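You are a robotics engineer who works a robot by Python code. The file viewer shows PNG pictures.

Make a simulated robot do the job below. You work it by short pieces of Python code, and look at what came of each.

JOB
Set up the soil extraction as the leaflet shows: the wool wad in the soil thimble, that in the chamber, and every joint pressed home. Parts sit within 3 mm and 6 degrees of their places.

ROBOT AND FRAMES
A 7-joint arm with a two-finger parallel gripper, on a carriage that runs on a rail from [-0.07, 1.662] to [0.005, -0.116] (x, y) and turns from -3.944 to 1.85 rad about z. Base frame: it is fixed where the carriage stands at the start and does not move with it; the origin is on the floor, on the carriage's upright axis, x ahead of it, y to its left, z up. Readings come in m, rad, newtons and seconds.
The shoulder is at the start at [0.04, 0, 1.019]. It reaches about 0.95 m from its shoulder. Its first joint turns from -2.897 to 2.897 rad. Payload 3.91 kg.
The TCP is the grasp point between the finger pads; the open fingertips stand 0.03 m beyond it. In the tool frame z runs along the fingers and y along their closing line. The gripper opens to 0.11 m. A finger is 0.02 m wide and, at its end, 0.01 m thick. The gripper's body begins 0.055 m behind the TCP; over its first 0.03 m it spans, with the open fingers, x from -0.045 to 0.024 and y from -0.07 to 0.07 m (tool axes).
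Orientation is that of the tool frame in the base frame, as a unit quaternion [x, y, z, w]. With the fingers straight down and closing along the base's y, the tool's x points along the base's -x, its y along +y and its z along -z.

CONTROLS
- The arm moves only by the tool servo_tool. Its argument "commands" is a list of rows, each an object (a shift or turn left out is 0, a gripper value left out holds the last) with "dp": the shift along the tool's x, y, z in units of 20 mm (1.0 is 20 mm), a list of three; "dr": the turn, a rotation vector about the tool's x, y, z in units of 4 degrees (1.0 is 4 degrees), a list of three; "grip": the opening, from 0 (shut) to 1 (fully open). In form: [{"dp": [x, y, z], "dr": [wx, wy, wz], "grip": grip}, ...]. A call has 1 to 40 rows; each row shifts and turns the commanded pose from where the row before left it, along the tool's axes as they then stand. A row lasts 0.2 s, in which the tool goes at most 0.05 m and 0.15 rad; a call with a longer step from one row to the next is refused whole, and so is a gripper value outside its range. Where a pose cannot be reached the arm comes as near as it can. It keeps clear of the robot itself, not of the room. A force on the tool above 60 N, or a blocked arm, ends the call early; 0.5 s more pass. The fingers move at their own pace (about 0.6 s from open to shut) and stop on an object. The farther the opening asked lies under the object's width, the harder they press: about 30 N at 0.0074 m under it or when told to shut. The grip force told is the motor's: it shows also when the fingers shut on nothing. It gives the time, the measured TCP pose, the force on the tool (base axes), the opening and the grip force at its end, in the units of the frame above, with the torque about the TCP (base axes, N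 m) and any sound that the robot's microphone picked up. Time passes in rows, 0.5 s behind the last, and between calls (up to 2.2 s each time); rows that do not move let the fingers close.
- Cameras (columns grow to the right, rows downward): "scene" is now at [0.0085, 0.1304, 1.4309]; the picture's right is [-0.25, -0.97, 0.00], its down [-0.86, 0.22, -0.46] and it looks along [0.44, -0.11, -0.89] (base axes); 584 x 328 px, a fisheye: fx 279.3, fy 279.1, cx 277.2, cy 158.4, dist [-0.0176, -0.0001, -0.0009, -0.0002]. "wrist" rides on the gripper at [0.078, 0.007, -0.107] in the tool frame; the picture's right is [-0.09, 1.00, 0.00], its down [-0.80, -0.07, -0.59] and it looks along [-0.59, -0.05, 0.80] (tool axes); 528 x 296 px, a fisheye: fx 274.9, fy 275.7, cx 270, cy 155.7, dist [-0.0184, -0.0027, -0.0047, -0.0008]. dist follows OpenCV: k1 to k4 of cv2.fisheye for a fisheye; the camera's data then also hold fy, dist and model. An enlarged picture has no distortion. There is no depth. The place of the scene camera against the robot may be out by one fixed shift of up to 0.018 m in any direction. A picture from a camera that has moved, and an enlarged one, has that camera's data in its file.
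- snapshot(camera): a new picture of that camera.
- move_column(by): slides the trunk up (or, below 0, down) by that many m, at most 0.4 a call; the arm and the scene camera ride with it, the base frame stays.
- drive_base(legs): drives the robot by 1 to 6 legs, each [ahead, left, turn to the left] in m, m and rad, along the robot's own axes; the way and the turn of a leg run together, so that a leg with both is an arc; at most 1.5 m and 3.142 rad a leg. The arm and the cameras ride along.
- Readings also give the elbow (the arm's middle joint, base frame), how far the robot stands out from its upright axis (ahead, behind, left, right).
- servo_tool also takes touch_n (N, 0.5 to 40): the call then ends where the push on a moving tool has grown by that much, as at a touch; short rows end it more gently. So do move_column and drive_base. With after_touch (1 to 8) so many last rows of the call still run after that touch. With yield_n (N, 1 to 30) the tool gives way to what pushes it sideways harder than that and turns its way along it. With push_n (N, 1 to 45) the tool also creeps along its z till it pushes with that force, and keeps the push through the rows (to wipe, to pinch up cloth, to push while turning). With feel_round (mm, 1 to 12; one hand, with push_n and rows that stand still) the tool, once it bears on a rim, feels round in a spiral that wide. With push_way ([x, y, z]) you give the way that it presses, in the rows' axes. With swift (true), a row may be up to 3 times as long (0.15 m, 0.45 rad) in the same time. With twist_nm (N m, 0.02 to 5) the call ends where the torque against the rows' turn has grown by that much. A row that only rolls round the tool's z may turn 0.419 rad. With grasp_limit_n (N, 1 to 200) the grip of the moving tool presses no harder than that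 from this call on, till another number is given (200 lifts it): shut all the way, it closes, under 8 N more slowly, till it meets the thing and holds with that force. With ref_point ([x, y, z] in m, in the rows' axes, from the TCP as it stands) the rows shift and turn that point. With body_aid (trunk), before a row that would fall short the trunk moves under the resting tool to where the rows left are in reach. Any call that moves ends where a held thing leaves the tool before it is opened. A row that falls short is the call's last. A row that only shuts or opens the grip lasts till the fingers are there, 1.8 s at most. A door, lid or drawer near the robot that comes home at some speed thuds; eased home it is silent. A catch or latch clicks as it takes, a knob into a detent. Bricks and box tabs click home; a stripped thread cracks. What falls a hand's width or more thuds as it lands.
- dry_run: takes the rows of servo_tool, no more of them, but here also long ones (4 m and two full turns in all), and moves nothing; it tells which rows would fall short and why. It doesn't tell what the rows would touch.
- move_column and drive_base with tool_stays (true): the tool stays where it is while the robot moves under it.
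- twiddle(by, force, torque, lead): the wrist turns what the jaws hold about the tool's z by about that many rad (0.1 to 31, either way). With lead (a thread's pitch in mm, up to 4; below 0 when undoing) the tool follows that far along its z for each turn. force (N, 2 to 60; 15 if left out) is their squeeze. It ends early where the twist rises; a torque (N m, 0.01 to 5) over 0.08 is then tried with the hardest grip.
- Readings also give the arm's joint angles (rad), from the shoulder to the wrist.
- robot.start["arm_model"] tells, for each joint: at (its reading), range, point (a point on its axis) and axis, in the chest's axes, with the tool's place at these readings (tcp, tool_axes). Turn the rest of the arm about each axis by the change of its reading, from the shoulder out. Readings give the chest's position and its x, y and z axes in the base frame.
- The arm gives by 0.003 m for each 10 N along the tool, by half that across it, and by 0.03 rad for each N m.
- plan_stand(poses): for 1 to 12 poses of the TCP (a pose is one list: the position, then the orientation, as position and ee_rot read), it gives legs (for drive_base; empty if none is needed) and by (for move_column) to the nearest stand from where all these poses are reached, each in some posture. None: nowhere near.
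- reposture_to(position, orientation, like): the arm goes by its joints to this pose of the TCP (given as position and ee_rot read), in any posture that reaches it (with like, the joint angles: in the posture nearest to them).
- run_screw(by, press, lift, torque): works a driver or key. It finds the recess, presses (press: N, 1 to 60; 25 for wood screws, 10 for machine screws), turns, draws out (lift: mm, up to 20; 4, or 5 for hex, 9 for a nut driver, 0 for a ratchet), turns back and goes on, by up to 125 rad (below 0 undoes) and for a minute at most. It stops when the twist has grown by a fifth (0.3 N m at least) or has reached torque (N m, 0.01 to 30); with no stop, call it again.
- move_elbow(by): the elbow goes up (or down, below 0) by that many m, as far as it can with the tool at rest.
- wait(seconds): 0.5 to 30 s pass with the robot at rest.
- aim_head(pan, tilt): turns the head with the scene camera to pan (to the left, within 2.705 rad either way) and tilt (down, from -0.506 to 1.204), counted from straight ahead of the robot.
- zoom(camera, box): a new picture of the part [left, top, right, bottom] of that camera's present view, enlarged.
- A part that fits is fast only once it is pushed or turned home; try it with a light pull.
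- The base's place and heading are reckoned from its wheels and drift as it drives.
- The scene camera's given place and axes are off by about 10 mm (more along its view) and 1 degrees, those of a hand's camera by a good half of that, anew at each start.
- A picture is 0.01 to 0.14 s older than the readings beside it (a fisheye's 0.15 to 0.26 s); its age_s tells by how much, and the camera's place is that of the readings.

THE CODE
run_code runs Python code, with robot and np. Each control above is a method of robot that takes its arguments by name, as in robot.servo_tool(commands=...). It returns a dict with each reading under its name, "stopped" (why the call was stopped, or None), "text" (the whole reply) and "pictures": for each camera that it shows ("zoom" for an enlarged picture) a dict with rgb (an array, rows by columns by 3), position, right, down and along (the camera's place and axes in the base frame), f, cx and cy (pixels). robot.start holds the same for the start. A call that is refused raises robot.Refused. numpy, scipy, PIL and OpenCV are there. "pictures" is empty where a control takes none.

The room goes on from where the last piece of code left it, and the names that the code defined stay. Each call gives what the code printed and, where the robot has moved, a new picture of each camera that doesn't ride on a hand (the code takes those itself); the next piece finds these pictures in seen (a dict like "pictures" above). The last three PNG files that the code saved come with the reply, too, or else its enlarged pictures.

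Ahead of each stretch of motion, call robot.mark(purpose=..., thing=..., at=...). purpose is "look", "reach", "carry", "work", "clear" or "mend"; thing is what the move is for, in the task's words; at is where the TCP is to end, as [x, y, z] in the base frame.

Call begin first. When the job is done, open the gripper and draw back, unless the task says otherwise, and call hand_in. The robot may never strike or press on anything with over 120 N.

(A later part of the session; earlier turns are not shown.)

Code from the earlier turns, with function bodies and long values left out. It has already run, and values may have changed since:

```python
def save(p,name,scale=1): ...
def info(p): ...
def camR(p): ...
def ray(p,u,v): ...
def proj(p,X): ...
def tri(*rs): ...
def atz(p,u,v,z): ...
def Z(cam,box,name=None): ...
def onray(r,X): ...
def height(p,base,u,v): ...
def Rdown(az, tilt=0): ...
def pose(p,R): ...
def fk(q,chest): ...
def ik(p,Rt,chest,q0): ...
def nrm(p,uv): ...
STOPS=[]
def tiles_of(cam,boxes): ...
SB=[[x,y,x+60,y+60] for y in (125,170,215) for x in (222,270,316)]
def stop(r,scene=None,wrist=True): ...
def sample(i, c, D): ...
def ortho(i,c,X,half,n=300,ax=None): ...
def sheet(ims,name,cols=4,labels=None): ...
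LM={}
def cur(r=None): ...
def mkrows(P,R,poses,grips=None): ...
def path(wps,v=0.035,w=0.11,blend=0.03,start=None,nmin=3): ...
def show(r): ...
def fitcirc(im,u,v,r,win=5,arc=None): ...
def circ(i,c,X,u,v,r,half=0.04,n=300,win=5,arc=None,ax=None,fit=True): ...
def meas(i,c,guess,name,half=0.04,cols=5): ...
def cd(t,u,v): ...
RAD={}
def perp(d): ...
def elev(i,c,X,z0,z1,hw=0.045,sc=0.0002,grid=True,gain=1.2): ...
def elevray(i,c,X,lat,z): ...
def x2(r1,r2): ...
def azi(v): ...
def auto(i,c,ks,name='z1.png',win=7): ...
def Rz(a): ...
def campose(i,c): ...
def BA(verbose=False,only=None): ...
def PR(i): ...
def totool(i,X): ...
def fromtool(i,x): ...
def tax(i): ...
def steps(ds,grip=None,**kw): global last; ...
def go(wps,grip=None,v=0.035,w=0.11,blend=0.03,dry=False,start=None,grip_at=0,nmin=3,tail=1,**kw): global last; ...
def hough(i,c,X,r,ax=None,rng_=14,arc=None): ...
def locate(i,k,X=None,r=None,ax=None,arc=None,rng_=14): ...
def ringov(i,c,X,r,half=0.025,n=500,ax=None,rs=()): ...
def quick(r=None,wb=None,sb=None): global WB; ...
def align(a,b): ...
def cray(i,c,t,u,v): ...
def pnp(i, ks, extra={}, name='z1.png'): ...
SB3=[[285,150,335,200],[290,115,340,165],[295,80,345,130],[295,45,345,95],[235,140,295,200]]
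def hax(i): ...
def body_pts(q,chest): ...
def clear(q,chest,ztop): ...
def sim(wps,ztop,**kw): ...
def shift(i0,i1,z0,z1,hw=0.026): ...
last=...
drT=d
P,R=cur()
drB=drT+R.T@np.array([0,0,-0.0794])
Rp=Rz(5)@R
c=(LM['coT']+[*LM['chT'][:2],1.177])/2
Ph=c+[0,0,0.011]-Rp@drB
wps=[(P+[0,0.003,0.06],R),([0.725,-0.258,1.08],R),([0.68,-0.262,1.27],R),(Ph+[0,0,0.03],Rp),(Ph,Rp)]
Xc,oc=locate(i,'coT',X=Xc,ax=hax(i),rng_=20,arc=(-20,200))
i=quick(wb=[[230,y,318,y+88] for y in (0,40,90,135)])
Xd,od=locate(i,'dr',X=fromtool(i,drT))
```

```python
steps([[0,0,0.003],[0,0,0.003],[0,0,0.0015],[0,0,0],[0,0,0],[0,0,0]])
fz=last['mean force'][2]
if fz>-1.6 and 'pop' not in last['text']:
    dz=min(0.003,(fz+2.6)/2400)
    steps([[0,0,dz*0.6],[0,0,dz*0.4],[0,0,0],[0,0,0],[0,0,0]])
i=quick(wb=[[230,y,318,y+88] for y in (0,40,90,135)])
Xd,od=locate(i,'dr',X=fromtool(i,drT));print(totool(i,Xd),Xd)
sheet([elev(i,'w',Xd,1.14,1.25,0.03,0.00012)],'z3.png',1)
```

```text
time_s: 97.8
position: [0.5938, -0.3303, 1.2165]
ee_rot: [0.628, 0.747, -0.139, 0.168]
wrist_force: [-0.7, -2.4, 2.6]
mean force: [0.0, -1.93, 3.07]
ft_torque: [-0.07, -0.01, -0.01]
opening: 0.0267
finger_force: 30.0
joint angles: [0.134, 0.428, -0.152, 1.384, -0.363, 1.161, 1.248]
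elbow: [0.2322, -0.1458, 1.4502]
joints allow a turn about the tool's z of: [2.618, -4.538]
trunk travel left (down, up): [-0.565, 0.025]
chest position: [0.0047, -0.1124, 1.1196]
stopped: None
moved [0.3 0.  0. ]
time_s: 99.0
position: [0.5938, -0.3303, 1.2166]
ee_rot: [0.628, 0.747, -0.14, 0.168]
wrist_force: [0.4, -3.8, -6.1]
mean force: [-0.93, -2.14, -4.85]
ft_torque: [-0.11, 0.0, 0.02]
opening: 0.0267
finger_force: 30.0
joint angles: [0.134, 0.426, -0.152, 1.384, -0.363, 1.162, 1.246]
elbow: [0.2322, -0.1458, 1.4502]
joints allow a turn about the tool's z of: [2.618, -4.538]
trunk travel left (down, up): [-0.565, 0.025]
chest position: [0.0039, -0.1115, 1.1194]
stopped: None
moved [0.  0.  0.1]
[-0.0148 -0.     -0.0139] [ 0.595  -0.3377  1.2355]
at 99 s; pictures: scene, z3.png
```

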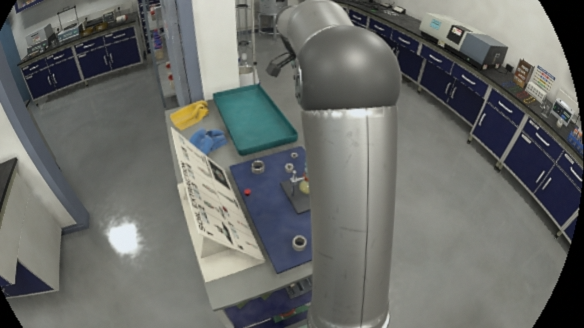

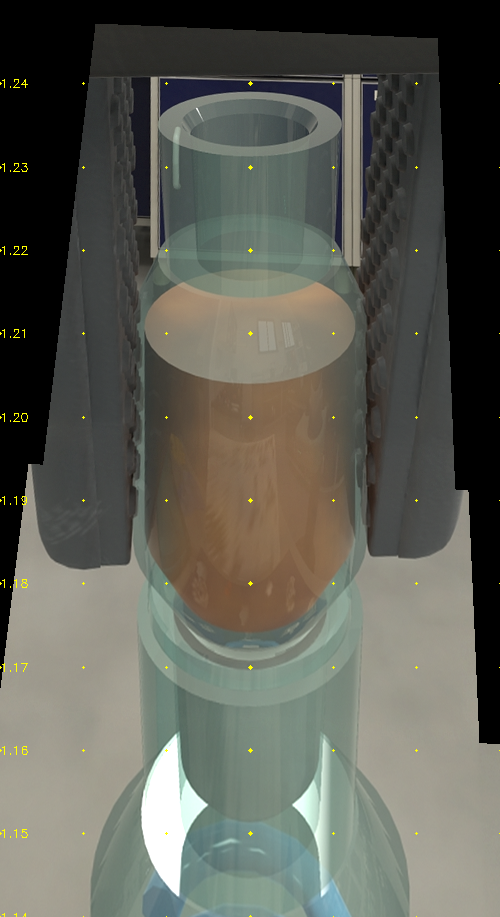

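```python
P,R=cur()
robot.mark(purpose='clear',thing='drying tube',at=list(map(float,P+[-0.012,0.07,0.015])))
last=robot.servo_tool(commands=[dict(dp=(R.T@np.array([0,0,-0.0015])/0.02).tolist()),dict(grip=0.052/0.11)]);show(last)
i=quick(wb=[[230,y,318,y+88] for y in (40,90,135)])
Xd,od=locate(i,'dr',X=Xd);print(totool(i,Xd),Xd)
P,R=cur();sp=LM['stp'].copy();Rs_=Rdown(30)
wst=[(P+[-0.012,0.075,0.015],R),([0.645,-0.16,1.12],Rdown(-20,8)),([sp[0],sp[1]-0.012,0.93],Rs_),([sp[0],sp[1],0.856],Rs_)]
go(wst,dry=True,blend=0.022,v=0.034,w=0.13)
sim(wst+[([sp[0],sp[1],0.83],Rs_)],1.236,blend=0.022,v=0.034,w=0.13)
save(STOPS[i]['wf'],'z1.png',2)
```

```text
time_s: 99.8
position: [0.5936, -0.3281, 1.2183]
ee_rot: [0.628, 0.747, -0.139, 0.168]
wrist_force: [0.3, 0.7, -0.6]
ft_torque: [0.02, -0.03, -0.03]
opening: 0.0516
finger_force: 0.1
joint angles: [0.133, 0.424, -0.154, 1.388, -0.363, 1.162, 1.248]
elbow: [0.2336, -0.1447, 1.4538]
joints allow a turn about the tool's z of: [2.618, -4.538]
trunk travel left (down, up): [-0.565, 0.025]
chest position: [0.0036, -0.1112, 1.1195]
stopped: None
[-0.0172 -0.     -0.0104] [ 0.5954 -0.3391  1.235 ]
24 every row is in reach
[ 0.592 -0.321  1.22 ] [ 0.12  0.42 -0.15  1.39 -0.36  1.17  1.26] 0.0 {'stack': (0.002, 'tip'), 'leaf': (1.0, 'upper')}
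[ 0.59  -0.303  1.223] [ 0.09  0.4  -0.15  1.41 -0.37  1.18  1.29] 0.0 {'stack': (0.003, 'tip'), 'leaf': (1.0, 'upper')}
[ 0.585 -0.274  1.229] [ 0.05  0.37 -0.14  1.43 -0.39  1.21  1.34] 0.0 {'stack': (0.019, 'tip'), 'leaf': (1.0, 'upper')}
[ 0.585 -0.251  1.228] [ 0.02  0.36 -0.12  1.45 -0.39  1.21  1.34] 0.0 {'stack': (0.034, 'tip'), 'leaf': (1.0, 'upper')}
[ 0.591 -0.239  1.216] [ 0.03  0.36 -0.09  1.47 -0.36  1.17  1.24] 0.0 {'stack': (0.036, 'tip'), 'leaf': (1.0, 'upper')}
[ 0.599 -0.228  1.203] [ 0.05  0.38 -0.05  1.48 -0.33  1.14  1.13] 0.0 {'stack': (0.038, 'tip'), 'leaf': (1.0, 'upper')}
[ 0.606 -0.217  1.19 ] [ 0.08  0.39 -0.02  1.49 -0.3   1.1   1.01] 0.0 {'stack': (0.039, 'body'), 'leaf': (1.0, 'upper')}
[ 0.613 -0.207  1.177] [ 0.1   0.41  0.02  1.49 -0.27  1.08  0.9 ] 0.0 {'stack': (0.031, 'body'), 'leaf': (1.0, 'upper')}
[ 0.621 -0.196  1.164] [ 0.13  0.44  0.06  1.48 -0.25  1.06  0.78] 0.0 {'stack': (0.033, 'body'), 'leaf': (1.0, 'upper')}
[ 0.628 -0.185  1.151] [ 0.15  0.46  0.1   1.47 -0.22  1.05  0.66] 0.0 {'stack': (0.041, 'body'), 'leaf': (1.0, 'upper')}
[ 0.635 -0.175  1.138] [ 0.17  0.5   0.15  1.45 -0.2   1.05  0.54] 0.0 {'stack': (0.054, 'body'), 'leaf': (1.0, 'upper')}
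[ 0.642 -0.164  1.124] [ 0.2   0.54  0.19  1.43 -0.18  1.05  0.43] 0.0 {'stack': (0.069, 'body'), 'leaf': (0.179, 'tip')}
[ 0.646 -0.159  1.103] [ 0.22  0.58  0.22  1.43 -0.18  1.03  0.32] 0.0 {'stack': (0.08, 'body'), 'leaf': (0.163, 'tip')}
[ 0.649 -0.157  1.076] [ 0.23  0.62  0.25  1.44 -0.2   1.    0.21] 0.0 {'stack': (0.078, 'body'), 'leaf': (0.147, 'tip')}
[ 0.651 -0.155  1.049] [ 0.25  0.66  0.27  1.44 -0.22  0.97  0.1 ] 0.0 {'stack': (0.078, 'body'), 'leaf': (0.132, 'tip')}
[ 0.653 -0.153  1.022] [ 0.26  0.71  0.3   1.44 -0.24  0.95 -0.  ] 0.0 {'stack': (0.079, 'body'), 'leaf': (0.118, 'tip')}
[ 0.655 -0.151  0.995] [ 0.27  0.77  0.32  1.43 -0.27  0.94 -0.11] 0.0 {'stack': (0.084, 'body'), 'leaf': (0.102, 'tip')}
[ 0.658 -0.149  0.968] [ 0.27  0.82  0.34  1.41 -0.31  0.93 -0.21] 0.0 {'stack': (0.09, 'fore2'), 'leaf': (0.086, 'tip')}
[ 0.66  -0.146  0.941] [ 0.28  0.88  0.35  1.39 -0.34  0.92 -0.3 ] 0.0 {'stack': (0.089, 'fore2'), 'leaf': (0.071, 'tip')}
[ 0.661 -0.143  0.911] [ 0.27  0.94  0.35  1.38 -0.37  0.89 -0.34] 0.0 {'stack': (0.09, 'fore2'), 'leaf': (0.054, 'tip')}
[ 0.661 -0.137  0.879] [ 0.25  0.99  0.34  1.38 -0.38  0.84 -0.32] 0.0 {'stack': (0.093, 'fore2'), 'leaf': (0.033, 'tip')}
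[ 0.661 -0.134  0.852] [ 0.24  1.03  0.32  1.37 -0.39  0.8  -0.31] 0.0 {'stack': (0.095, 'fore2'), 'leaf': (0.017, 'tip')}
[ 0.661 -0.134  0.835] [ 0.23  1.06  0.32  1.36 -0.4   0.78 -0.31] 0.0 {'stack': (0.096, 'fore2'), 'leaf': (0.008, 'tip')}
[ 0.661 -0.134  0.83 ] [ 0.23  1.07  0.31  1.36 -0.4   0.77 -0.3 ] 0.0 {'stack': (0.096, 'fore2'), 'leaf': (0.005, 'tip')}
at 100 s; pictures: scene, z1.png
```

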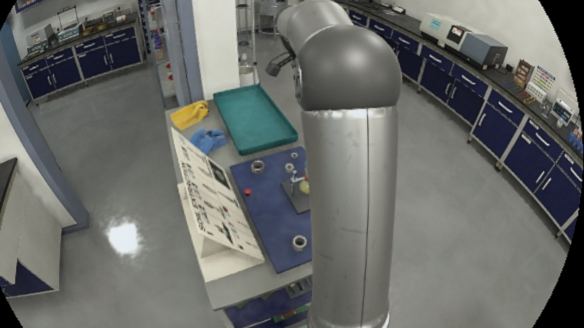

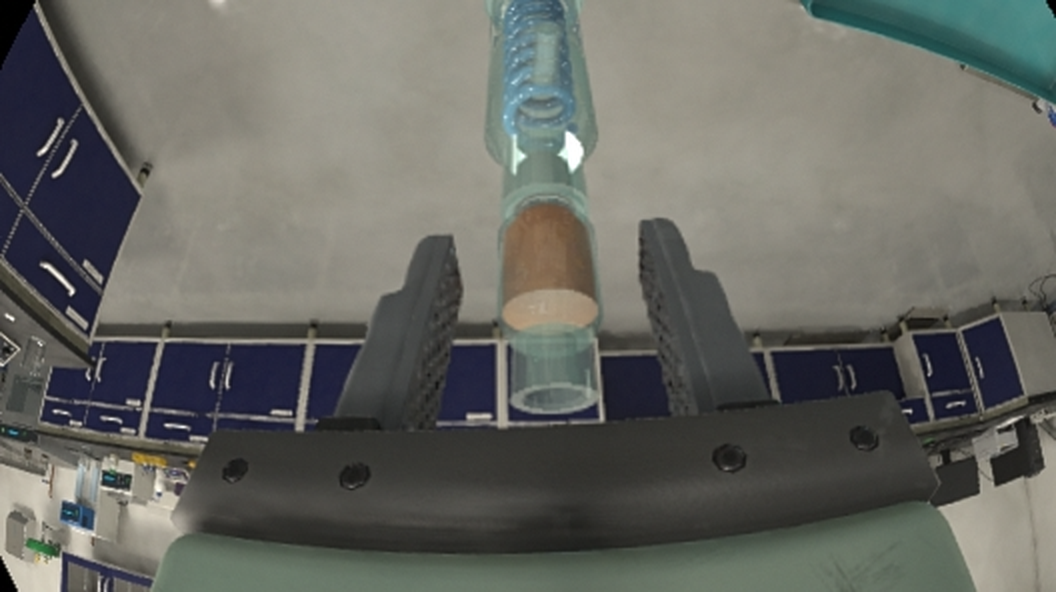

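```python
Rs_=Rdown(40)
robot.mark(purpose='reach',thing='red stopper',at=[float(sp[0]),float(sp[1]),0.831])
wst=[(P+[-0.013,0.085,0.015],R),([0.645,-0.155,1.12],Rdown(-20,8)),([sp[0],sp[1]-0.012,0.93],Rs_),([sp[0],sp[1]-0.001,0.856],Rs_)]
go(wst,blend=0.022,v=0.034,w=0.13,tail=2,grip=0.045,grip_at=8)
i=quick(wb=[[230,y,318,y+88] for y in (60,)]+[[x,y,x+88,y+88] for x,y in ((0,0),(60,0),(0,70),(60,70))],sb=SB3)
save(STOPS[i]['wf'],'z1.png',2)
o=hough(i,'w',LM['stp'],RAD['stp'],rng_=25);print(o['X'],totool(i,o['X']),o['r'],o['e'])
sheet([elev(i,'w',o['X'],0.76,0.84,0.025,0.0001)],'z2.png',1)
sheet([elev(i,'s',LM['chT'],0.98,1.26,0.045,0.00025)],'z3.png',1)
```

```text
time_s: 105.2
position: [0.6606, -0.1362, 0.8543]
ee_rot: [-0.341, 0.94, 0.001, -0.001]
wrist_force: [-0.8, 1.1, -0.1]
mean force: [-0.04, -0.22, -0.13]
ft_torque: [0.02, 0.0, 0.02]
opening: 0.0447
finger_force: 0.1
joint angles: [0.246, 1.031, 0.339, 1.375, -0.407, 0.805, -0.475]
elbow: [0.3822, -0.1834, 1.2828]
joints allow a turn about the tool's z of: [4.363, -2.967]
trunk travel left (down, up): [-0.565, 0.025]
chest position: [0.0037, -0.1112, 1.1198]
stopped: None
err mm [-0.3089 -1.506  -1.7   ] deg [ 0.0685  0.1469 -0.1219]
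[ 0.6604 -0.1343  0.8101] [-0.0011  0.0015  0.0442] 0.0014678238709969873 0.019637074094877693
at 105 s; pictures: scene, z1.png, z2.png, z3.png
```

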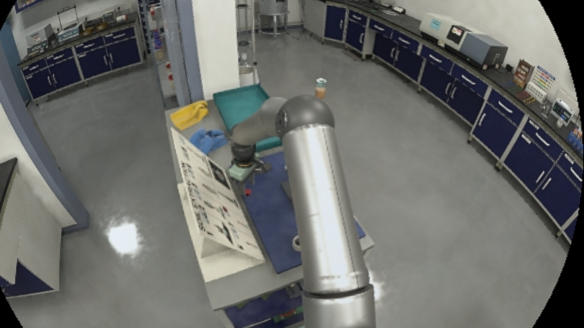

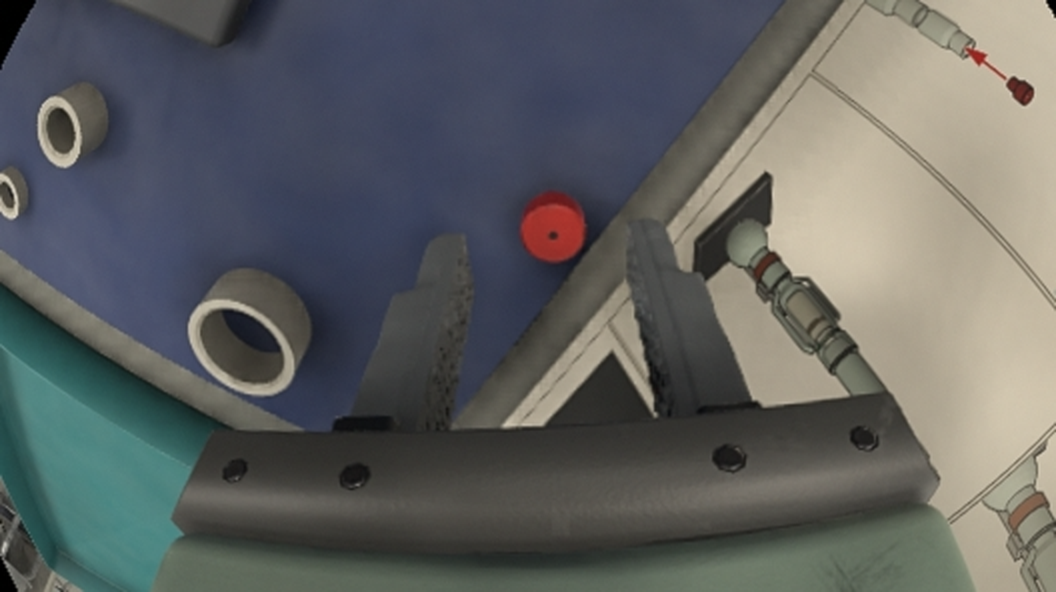

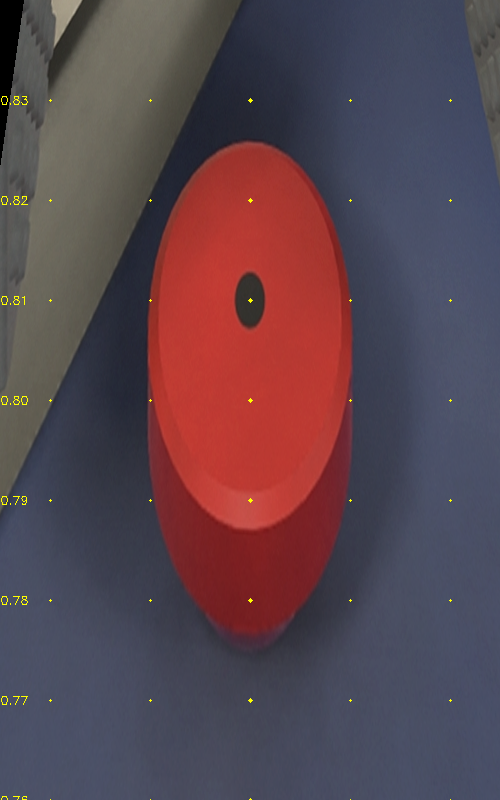

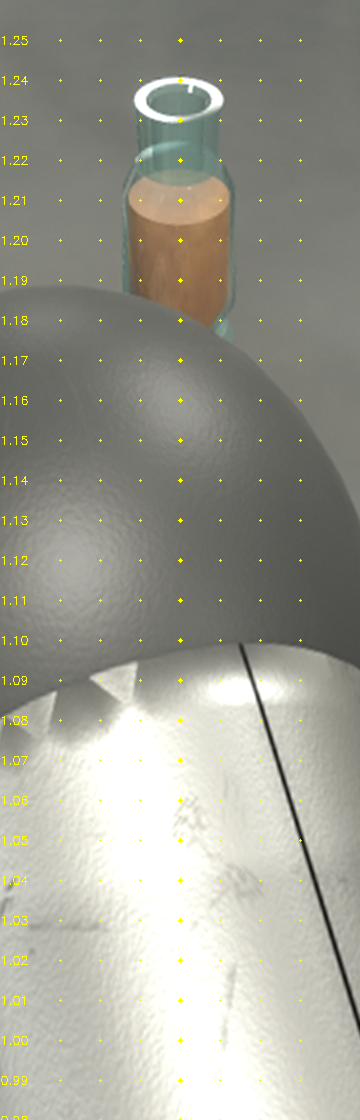

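```python
pnp(i,['rC','rD','stp'],{},None);d=totool(i,LM['stp']);print(d)
P,R=cur();D=R@(d-[0,0,0.021]);lat=D*[1,1,0]
steps([lat/2+[0,0,D[2]/5]]*2+[[0,0,D[2]/5]]*3+[[0,0,0]]*2,touch_n=3)
WS=[[230,90,318,178]]+[[x,y,x+88,y+88] for x,y in ((0,30),(60,130))]
i=quick(wb=WS)
pnp(i,['rC','rD','stp'],{},'z2.png');d=totool(i,LM['stp']);print(d)
save(STOPS[i]['wf'],'z1.png',2)
```

```text
pnp [ 1.   1.  -1.  -1.3  0.5  3. ] max res 0.5
[-0.0005  0.0015  0.0432]
time_s: 106.8
position: [0.6603, -0.1337, 0.8331]
ee_rot: [-0.341, 0.94, 0.001, -0.001]
wrist_force: [0.4, -0.4, -0.6]
mean force: [-0.17, 0.21, -0.51]
ft_torque: [0.0, 0.03, -0.01]
opening: 0.0447
finger_force: 0.1
joint angles: [0.236, 1.066, 0.326, 1.372, -0.414, 0.771, -0.466]
elbow: [0.3875, -0.1814, 1.2734]
joints allow a turn about the tool's z of: [4.363, -2.967]
trunk travel left (down, up): [-0.565, 0.025]
chest position: [0.0037, -0.1112, 1.1198]
stopped: None
moved [ -0.3   2.5 -21.2]
pnp [-0.2  0.9 -1.8 -1.2  0.6  2.5] max res 0.6
[-0.0001 -0.0012  0.0213]
at 107 s; pictures: scene, z2.png, z1.png
```

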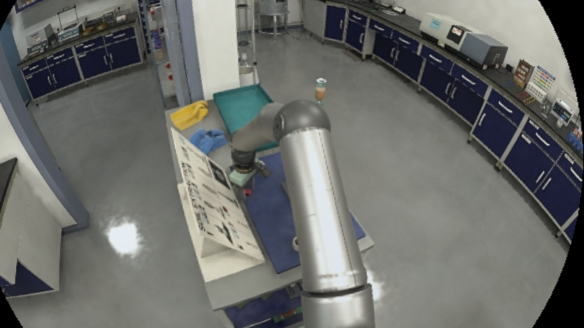

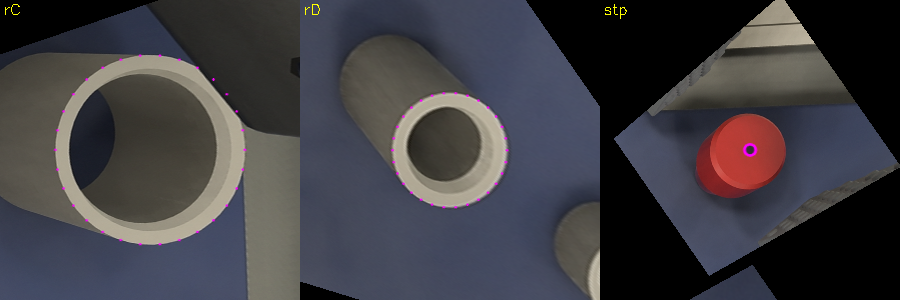

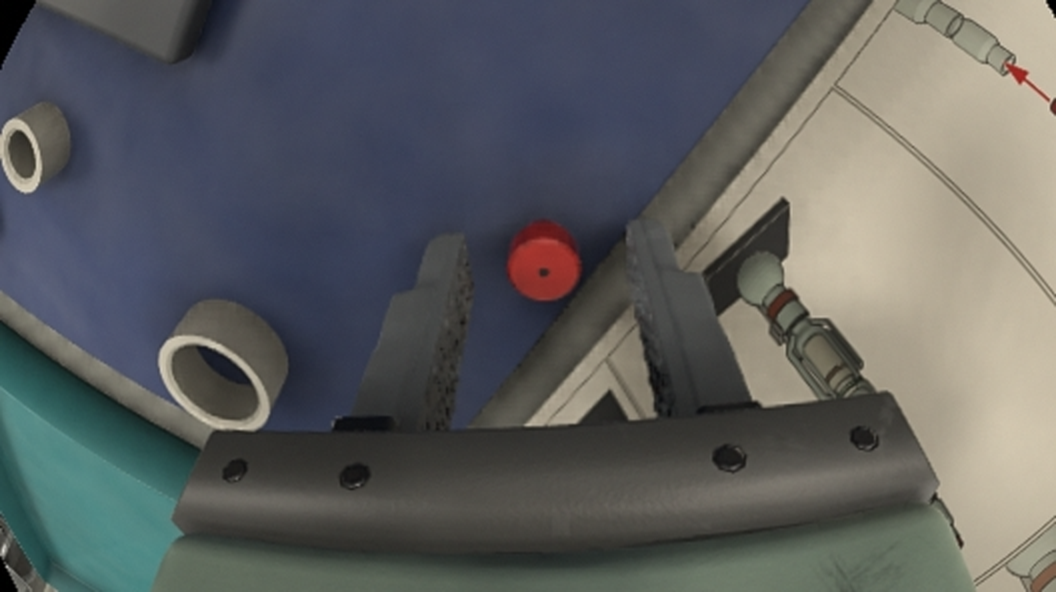

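```python
iS0=i
last=robot.servo_tool(commands=[dict(dp=[0,-0.0008/0.02,0.0003/0.02],grip=0.030/0.11),dict(grip=0.024/0.11),dict(grip=0.020/0.11),dict(grip=0.0)]); show(last)
i=quick(wb=WS);iS1=i
pnp(i,['rC','rD'],{},None);o=hough(i,'w',LM['stp'],RAD['stp']);stT=totool(i,o['X']);print(stT)
sheet([elev(iS0,'w',LM['stp'],0.765,0.835,0.025,0.0001),elev(i,'w',o['X'],0.765,0.835,0.025,0.0001)],'z2.png',2)
P,R=cur();c=np.array([0.5955,-0.3362,1.2355]);Rp=Rz(-10)@R
Ph=c+[0,0,0.022+0.010]-Rp@stT
wps=[(P+[0,-0.008,0.07],R),([0.625,-0.175,1.17],R),([0.60,-0.225,1.315],Rp),(Ph+[0,0,0.027],Rp),(Ph,Rp)]
go(wps,dry=True,blend=0.022,v=0.034)
sim(wps,1.236,blend=0.022,v=0.034)
```

```text
time_s: 108.3
position: [0.6602, -0.1337, 0.8331]
ee_rot: [-0.341, 0.94, 0.001, -0.001]
wrist_force: [0.6, -0.1, 0.1]
mean force: [0.1, 0.21, 0.11]
ft_torque: [0.02, -0.02, 0.02]
opening: 0.0185
finger_force: 27.4
joint angles: [0.236, 1.066, 0.326, 1.372, -0.414, 0.771, -0.466]
elbow: [0.3875, -0.1814, 1.2734]
joints allow a turn about the tool's z of: [4.363, -2.967]
trunk travel left (down, up): [-0.565, 0.025]
chest position: [0.0036, -0.1112, 1.1198]
stopped: None
pnp [-0.2  1.  -1.3 -1.3  1.2  2.3] max res 0.3
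[-0.0004 -0.0002  0.0217]
23 every row is in reach
[ 0.66  -0.135  0.841] [ 0.24  1.06  0.33  1.37 -0.41  0.79 -0.47] 0.0 {'stack': (0.086, 'cam'), 'leaf': (0.013, 'tip')}
[ 0.66  -0.137  0.859] [ 0.25  1.02  0.34  1.37 -0.4   0.81 -0.48] 0.0 {'stack': (0.083, 'cam'), 'leaf': (0.024, 'tip')}
[ 0.66  -0.14   0.889] [ 0.27  0.97  0.35  1.38 -0.39  0.86 -0.49] 0.0 {'stack': (0.08, 'cam'), 'leaf': (0.042, 'tip')}
[ 0.658 -0.144  0.922] [ 0.28  0.92  0.37  1.4  -0.37  0.9  -0.51] 0.0 {'stack': (0.076, 'cam'), 'leaf': (0.062, 'tip')}
[ 0.653 -0.148  0.954] [ 0.3   0.86  0.39  1.41 -0.36  0.95 -0.52] 0.0 {'stack': (0.073, 'cam'), 'leaf': (0.082, 'tip')}
[ 0.649 -0.152  0.987] [ 0.32  0.8   0.4   1.41 -0.34  1.   -0.54] 0.0 {'stack': (0.069, 'cam'), 'leaf': (0.101, 'tip')}
[ 0.645 -0.156  1.019] [ 0.34  0.75  0.41  1.41 -0.32  1.05 -0.56] 0.0 {'stack': (0.066, 'cam'), 'leaf': (0.121, 'tip')}
[ 0.641 -0.16   1.052] [ 0.35  0.7   0.43  1.4  -0.3   1.11 -0.57] 0.0 {'stack': (0.063, 'cam'), 'leaf': (0.141, 'tip')}
[ 0.636 -0.164  1.085] [ 0.37  0.66  0.44  1.38 -0.29  1.17 -0.59] 0.0 {'stack': (0.06, 'cam'), 'leaf': (0.161, 'tip')}
[ 0.632 -0.168  1.117] [ 0.38  0.62  0.45  1.35 -0.27  1.23 -0.61] 0.0 {'stack': (0.057, 'cam'), 'leaf': (0.18, 'tip')}
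[ 0.628 -0.172  1.15 ] [ 0.39  0.59  0.46  1.31 -0.26  1.3  -0.63] 0.0 {'stack': (0.062, 'cam'), 'leaf': (1.0, 'upper')}
[ 0.623 -0.179  1.182] [ 0.4   0.56  0.46  1.26 -0.24  1.37 -0.64] 0.0 {'stack': (0.064, 'body'), 'leaf': (1.0, 'upper')}
[ 0.618 -0.19   1.213] [ 0.41  0.54  0.45  1.21 -0.23  1.44 -0.63] 0.0 {'stack': (0.059, 'body'), 'leaf': (1.0, 'upper')}
[ 0.612 -0.2    1.243] [ 0.42  0.53  0.45  1.14 -0.22  1.52 -0.62] 0.0 {'stack': (0.064, 'tip'), 'leaf': (1.0, 'upper')}
[ 0.607 -0.211  1.274] [ 0.43  0.52  0.44  1.06 -0.21  1.6  -0.62] 0.0 {'stack': (0.052, 'tip'), 'leaf': (1.0, 'upper')}
[ 0.602 -0.223  1.303] [ 0.43  0.53  0.43  0.97 -0.21  1.69 -0.61] 0.0 {'stack': (0.053, 'tip'), 'leaf': (1.0, 'upper')}
[ 0.599 -0.248  1.315] [ 0.46  0.54  0.42  0.91 -0.22  1.73 -0.64] 0.0 {'stack': (0.051, 'tip'), 'leaf': (1.0, 'upper')}
[ 0.598 -0.281  1.316] [ 0.5   0.57  0.41  0.85 -0.22  1.75 -0.7 ] 0.0 {'stack': (0.05, 'tip'), 'leaf': (1.0, 'upper')}
[ 0.596 -0.314  1.316] [ 0.53  0.61  0.4   0.79 -0.23  1.78 -0.76] 0.0 {'stack': (0.05, 'tip'), 'leaf': (1.0, 'upper')}
[ 0.595 -0.332  1.307] [ 0.56  0.63  0.4   0.78 -0.23  1.77 -0.79] 0.0 {'stack': (0.041, 'tip'), 'leaf': (1.0, 'upper')}
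[ 0.595 -0.336  1.295] [ 0.57  0.62  0.4   0.84 -0.23  1.72 -0.8 ] 0.0 {'stack': (0.029, 'tip'), 'leaf': (1.0, 'upper')}
[ 0.595 -0.336  1.289] [ 0.58  0.61  0.4   0.86 -0.23  1.7  -0.79] 0.0 {'stack': (0.023, 'tip'), 'leaf': (1.0, 'upper')}
at 108 s; pictures: scene, z2.png
```

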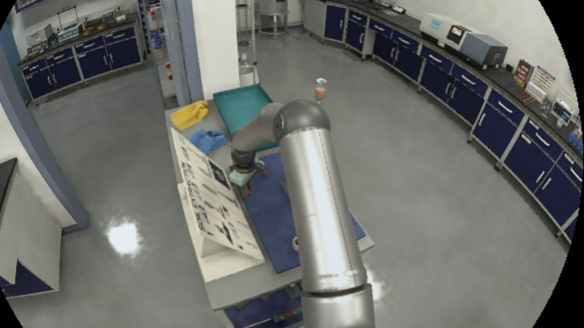

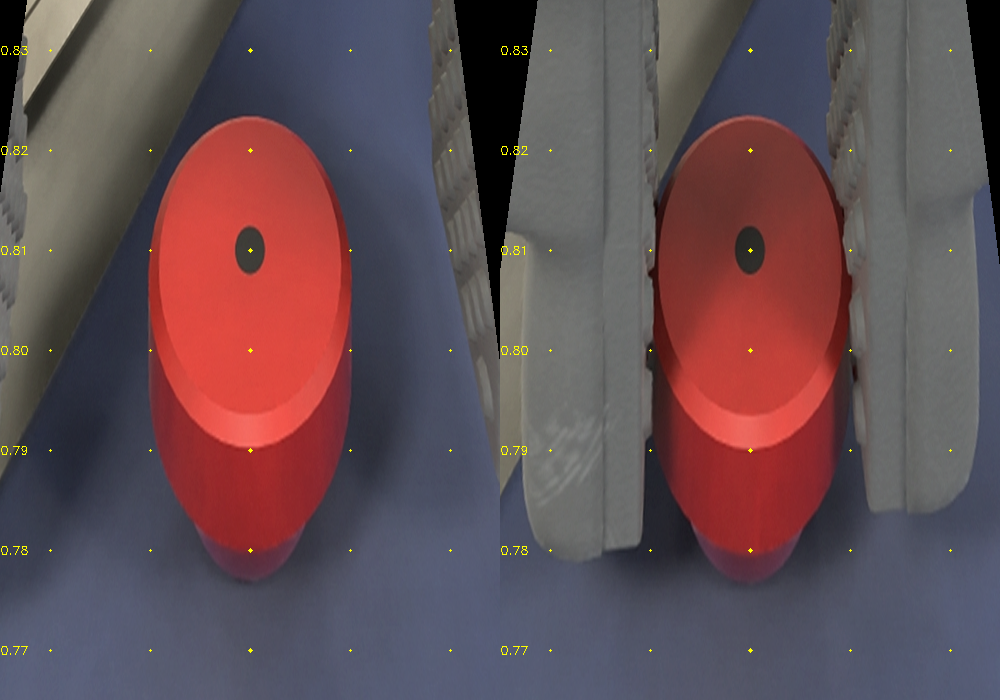

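```python
robot.mark(purpose='carry',thing='red stopper',at=list(map(float,Ph-[0,0,0.02])))
go(wps,blend=0.022,v=0.034,tail=2)
i=quick(wb=[[230,y,318,y+88] for y in (20,70,100)],sb=SB3+[[300,55,345,100]])
save(STOPS[i]['wf'],'z1.png',2)
Xc,oc=locate(i,'dr',X=c,ax=hax(i),rng_=22,arc=(-10,190));os_=hough(i,'w',fromtool(i,stT),RAD['stp'])
print(Xc,oc['X'],oc['e'],os_['X'],totool(i,os_['X']))
sheet([oc['im'],os_['im']],'z2.png',2)
sheet([elev(i,'s',c,1.19,1.29,0.03,0.0001),elev(i,'w',Xc,1.19,1.29,0.03,0.0001)],'z3.png',2)
```

```text
time_s: 113.2
position: [0.5945, -0.3344, 1.2884]
ee_rot: [-0.261, 0.965, 0.001, -0.001]
wrist_force: [0.5, -0.4, -0.2]
mean force: [-0.15, 0.06, -0.64]
ft_torque: [-0.03, -0.01, -0.02]
opening: 0.0185
finger_force: 27.5
joint angles: [0.59, 0.604, 0.426, 0.883, -0.239, 1.696, -0.789]
elbow: [0.2554, -0.234, 1.4113]
joints allow a turn about the tool's z of: [4.014, -2.443]
trunk travel left (down, up): [-0.565, 0.025]
chest position: [0.0036, -0.1112, 1.1197]
stopped: None
err mm [-0.6187  1.8851 -0.8052] deg [-0.0114  0.0073  0.3909]
[ 0.5959 -0.3362  1.2339] [ 0.5952 -0.3366  1.2355] 0.04728696367532237 [ 0.5949 -0.3343  1.2667] [-0.0004 -0.0002  0.0217]
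at 113 s; pictures: scene, z1.png, z2.png, z3.png
```

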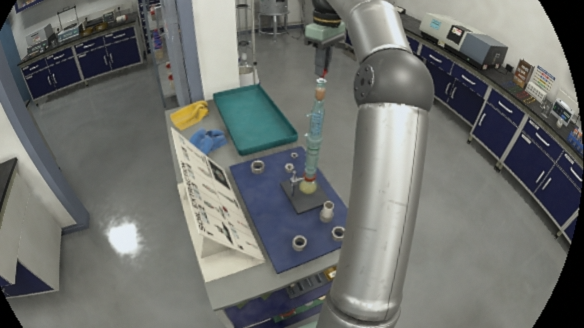

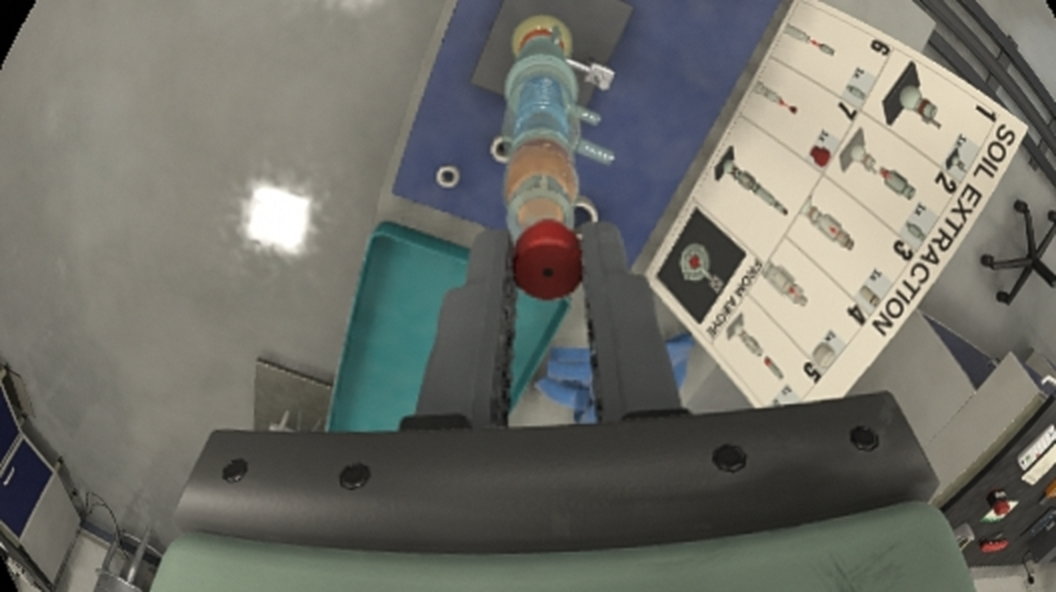

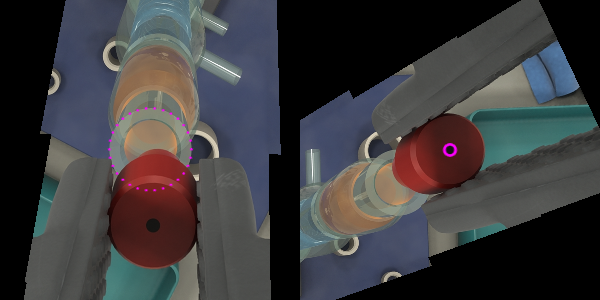

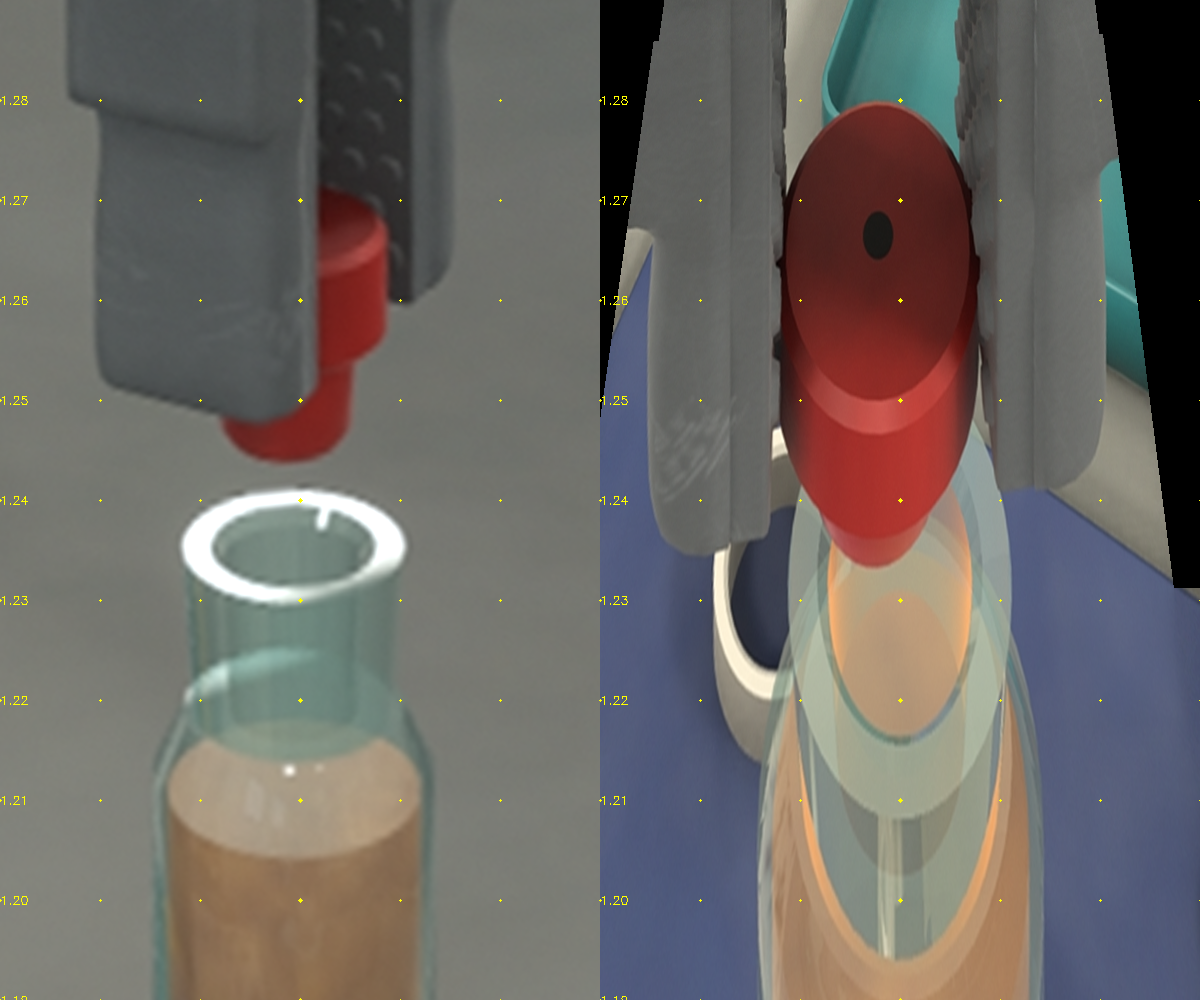

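```python
steps([[0.0009,-0.001,-0.0035],[0.0007,-0.0009,-0.0035],[0,0,0],[0,0,0]])
i=quick(wb=[[230,y,318,y+88] for y in (20,70,100)],sb=SB3+[[300,55,345,100]]);iPre=i
Xc,oc=locate(i,'dr',X=c,ax=hax(i),rng_=22,arc=(10,170));print(Xc,oc['X'],fromtool(i,stT))
sheet([elev(i,'s',c,1.20,1.28,0.03,0.0001),elev(i,'w',Xc,1.20,1.28,0.03,0.0001)],'z3.png',2)
```

```text
time_s: 114.1
position: [0.5953, -0.3365, 1.2821]
ee_rot: [-0.261, 0.965, 0.001, -0.002]
wrist_force: [-0.3, 0.1, 0.0]
mean force: [0.01, -0.31, -0.17]
ft_torque: [-0.02, -0.01, 0.03]
opening: 0.0185
finger_force: 27.2
joint angles: [0.593, 0.607, 0.424, 0.895, -0.239, 1.682, -0.791]
elbow: [0.2569, -0.2361, 1.4107]
joints allow a turn about the tool's z of: [4.014, -2.443]
trunk travel left (down, up): [-0.565, 0.025]
chest position: [0.0036, -0.1112, 1.1197]
stopped: None
moved [ 0.8 -2.1 -6.3]
[ 0.5952 -0.336   1.2344] [ 0.5947 -0.3362  1.2355] [ 0.5956 -0.3364  1.2604]
at 114 s; pictures: scene, z3.png
```

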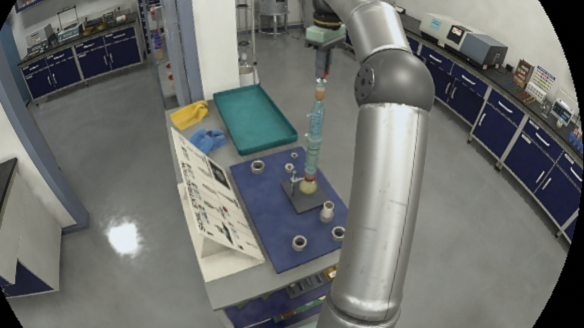

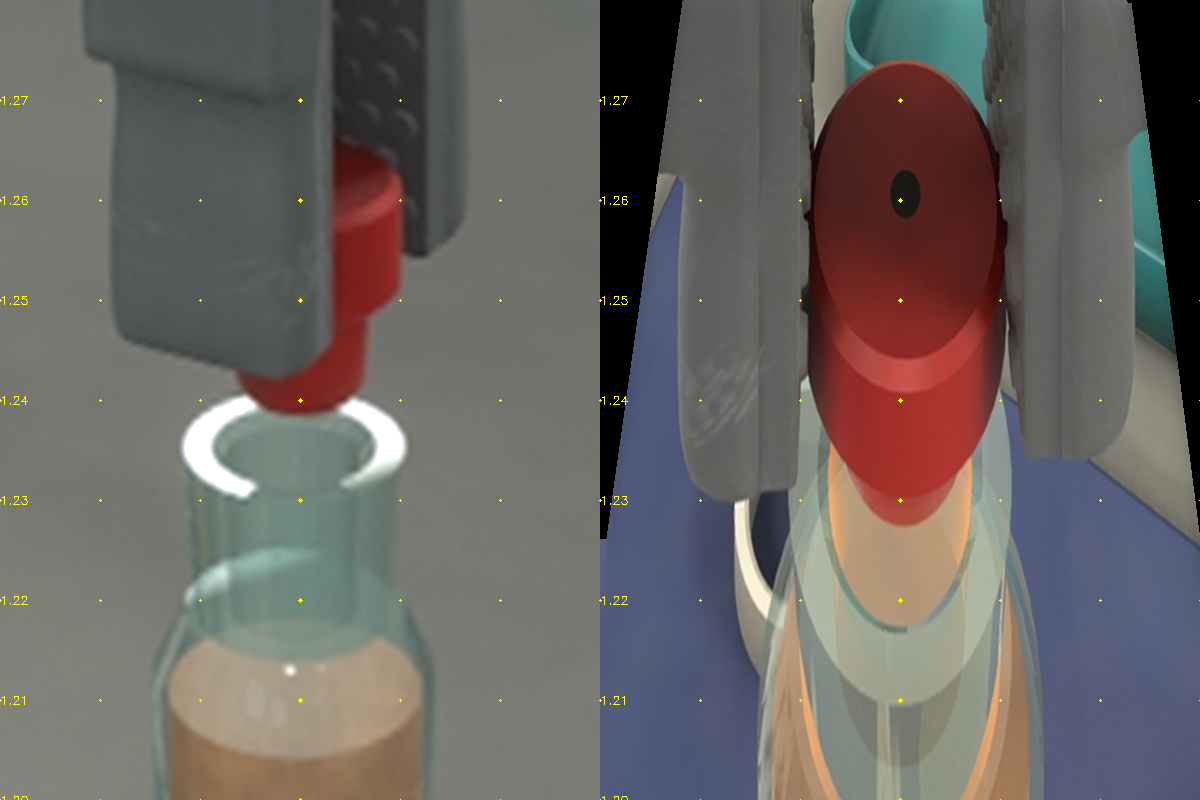

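```python
robot.mark(purpose='work',thing='red stopper in the drying tube',at=list(map(float,cur()[0]-[0,0,0.015])))
steps([[0.0002,0.0003,-0.003]]+[[0,0,-0.003]]*4+[[0,0,-0.002]]*3+[[0,0,0]]*2,touch_n=16)
i=quick(wb=[[230,y,318,y+88] for y in (20,70,100)],sb=SB3+[[300,55,345,100]]);iPress=i
os_=hough(i,'w',fromtool(i,stT),RAD['stp']);print(totool(i,os_['X']))
sheet([elev(i,'s',c,1.20,1.28,0.03,0.0001),elev(i,'w',Xc,1.20,1.28,0.03,0.0001)],'z3.png',2)
```

```text
time_s: 116.3
position: [0.5965, -0.3375, 1.2675]
ee_rot: [-0.262, 0.965, -0.001, -0.001]
wrist_force: [-1.2, 2.1, 8.1]
mean force: [-1.45, 1.8, 8.38]
ft_torque: [-0.01, 0.12, 0.06]
opening: 0.0185
finger_force: 27.6
joint angles: [0.6, 0.6, 0.422, 0.953, -0.236, 1.63, -0.789]
elbow: [0.2513, -0.2349, 1.4138]
joints allow a turn about the tool's z of: [4.014, -2.443]
trunk travel left (down, up): [-0.565, 0.025]
chest position: [0.0034, -0.1122, 1.1203]
heard: snap
stopped: None
moved [  1.2  -1.  -14.6]
[-0.0004 -0.0001  0.0217]
at 116 s; pictures: scene, z3.png
```

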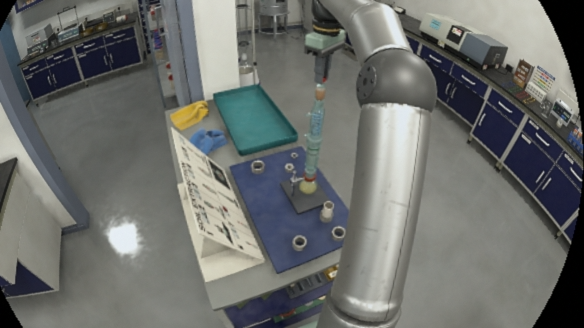

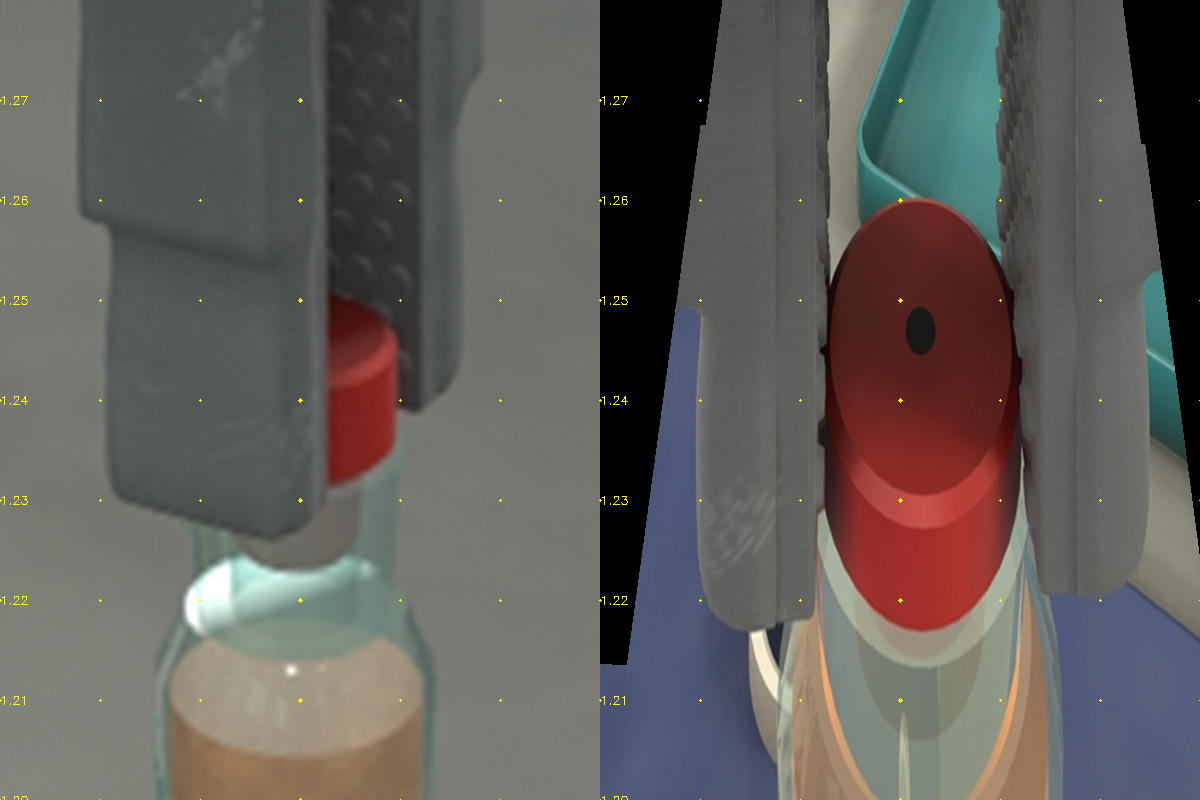

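```python
steps([[0,0,0.003],[0,0,0.0025],[0,0,0.001],[0,0,0],[0,0,0],[0,0,0]])
for k in range(2):
    fz=last['mean force'][2]
    if fz>-1.5 and 'pop' not in last['text']:
        dz=min(0.002,max(0.0007,(fz+2.5)/3000))
        steps([[0,0,dz*0.6],[0,0,dz*0.4],[0,0,0],[0,0,0],[0,0,0]])
i=quick(wb=[[230,y,318,y+88] for y in (70,100)],sb=SB3+[[300,55,345,100]])
for n,z0,z1 in [('clamp',0.845,0.868),('chamber',0.97,1.003),('cond',1.07,1.13),('dry',1.17,1.212),('stop',1.228,1.252)]: print(n,shift(iPress,i,z0,z1))
sheet([elev(i,'s',c,1.20,1.28,0.03,0.0001)],'z3.png',1)
```

```text
time_s: 117.6
position: [0.5966, -0.3375, 1.2675]
ee_rot: [-0.263, 0.965, 0.001, -0.002]
wrist_force: [-1.4, 2.3, -5.5]
mean force: [-0.96, 2.14, -4.69]
ft_torque: [-0.02, 0.05, 0.1]
opening: 0.0185
finger_force: 27.2
joint angles: [0.6, 0.6, 0.422, 0.949, -0.234, 1.635, -0.791]
elbow: [0.2513, -0.2349, 1.4138]
joints allow a turn about the tool's z of: [4.014, -2.443]
trunk travel left (down, up): [-0.565, 0.025]
chest position: [0.0046, -0.1118, 1.1207]
stopped: None
moved [0.1 0.  0. ]
clamp (0.2, 0.1, 0.998)
chamber (0.3, 0.1, 0.997)
cond (0.3, 0.1, 0.988)
dry (0.4, 0.2, 0.997)
stop (0.4, 0.3, 0.998)
at 118 s; pictures: scene, z3.png
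```

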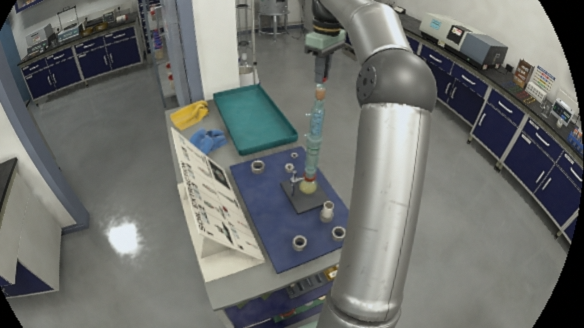

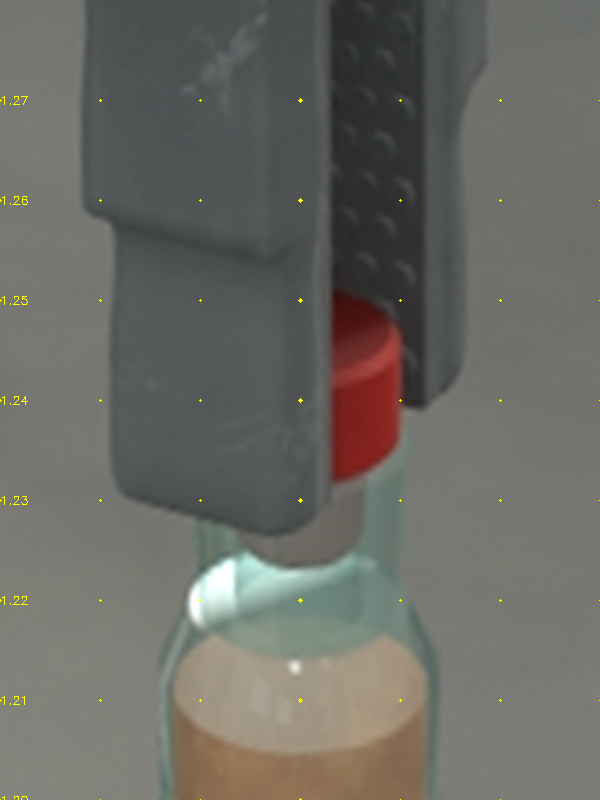

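```python
P,R=cur();Pe=np.array([0.44,-0.425,1.30])
robot.mark(purpose='clear',thing='red stopper',at=list(map(float,Pe)))
last=robot.servo_tool(commands=[dict(dp=(R.T@np.array([0,0,-0.0012])/0.02).tolist()),dict(grip=0.07/0.11)]);show(last)
P,R=cur()
go([(P+[-0.008,-0.005,0.04],R),(Pe,R)],grip=0.11,blend=0.02,v=0.03)
i=quick(wb=[[x,y,x+88,y+88] for y in (50,90,135) for x in (200,260)],sb=SB3+SB+[[300,55,345,100]])
for n,z0,z1 in [('clamp',0.845,0.868),('chamber',0.97,1.003),('cond',1.07,1.13),('dry',1.17,1.212)]: print(n,shift(iPress,i,z0,z1))
print('thimble vs after wad',shift(22,i,0.965,0.99,0.014))
for k in ['rA','rB','rC','rD','rE','et','rod']: print(k,np.round((hough(i,'s',LM[k],RAD[k])['X']-LM[k])*1000,1))
sheet([elev(i,'s',LM['chT'],z,z+0.17,0.04,0.00017,gain=1.35) for z in (0.80,0.94,1.10)],'z1.png',3)
save(Z('scene',[240,65,390,215]),'z2.png',1.6)
save(STOPS[i]['wf'],'z3.png',2)
```

```text
time_s: 118.5
position: [0.5978, -0.3368, 1.269]
ee_rot: [-0.258, 0.966, -0.001, -0.002]
wrist_force: [0.5, 0.2, 0.8]
ft_torque: [-0.03, 0.0, -0.03]
opening: 0.0705
finger_force: 0.2
joint angles: [0.599, 0.6, 0.421, 0.946, -0.234, 1.639, -0.782]
elbow: [0.2555, -0.2366, 1.4156]
joints allow a turn about the tool's z of: [4.014, -2.443]
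trunk travel left (down, up): [-0.565, 0.025]
chest position: [0.0043, -0.112, 1.1207]
stopped: None
time_s: 121.2
position: [0.4381, -0.4261, 1.2966]
ee_rot: [-0.258, 0.966, 0.0, -0.001]
wrist_force: [-1.5, 0.2, -0.8]
ft_torque: [0.02, -0.01, -0.01]
opening: 0.1103
finger_force: 0.1
joint angles: [0.942, 0.298, 0.365, 1.316, -0.105, 1.548, -1.112]
elbow: [0.1397, -0.225, 1.4741]
joints allow a turn about the tool's z of: [4.189, -2.443]
trunk travel left (down, up): [-0.565, 0.025]
chest position: [0.0045, -0.112, 1.1207]
stopped: None
err mm [-1.9 -1.1 -3.4] deg [ 0.1403 -0.0812 -0.0001]
clamp (0.0, 0.0, 0.995)
chamber (-0.1, 0.0, 0.992)
cond (-0.1, -0.1, 0.948)
dry (-0.2, -0.2, 0.949)
thimble vs after wad (0.0, -0.2, 0.994)
rA [-0.1  0.1  0. ]
rB [-0.1  0.1  0. ]
rC [-0.3  0.   0. ]
rD [-0.2  0.1  0. ]
rE [-0.2  0.1  0. ]
et [-0.   0.1  0. ]
rod [-0.2  0.2  0. ]
at 121 s; pictures: scene, z1.png, z2.png, z3.png
```

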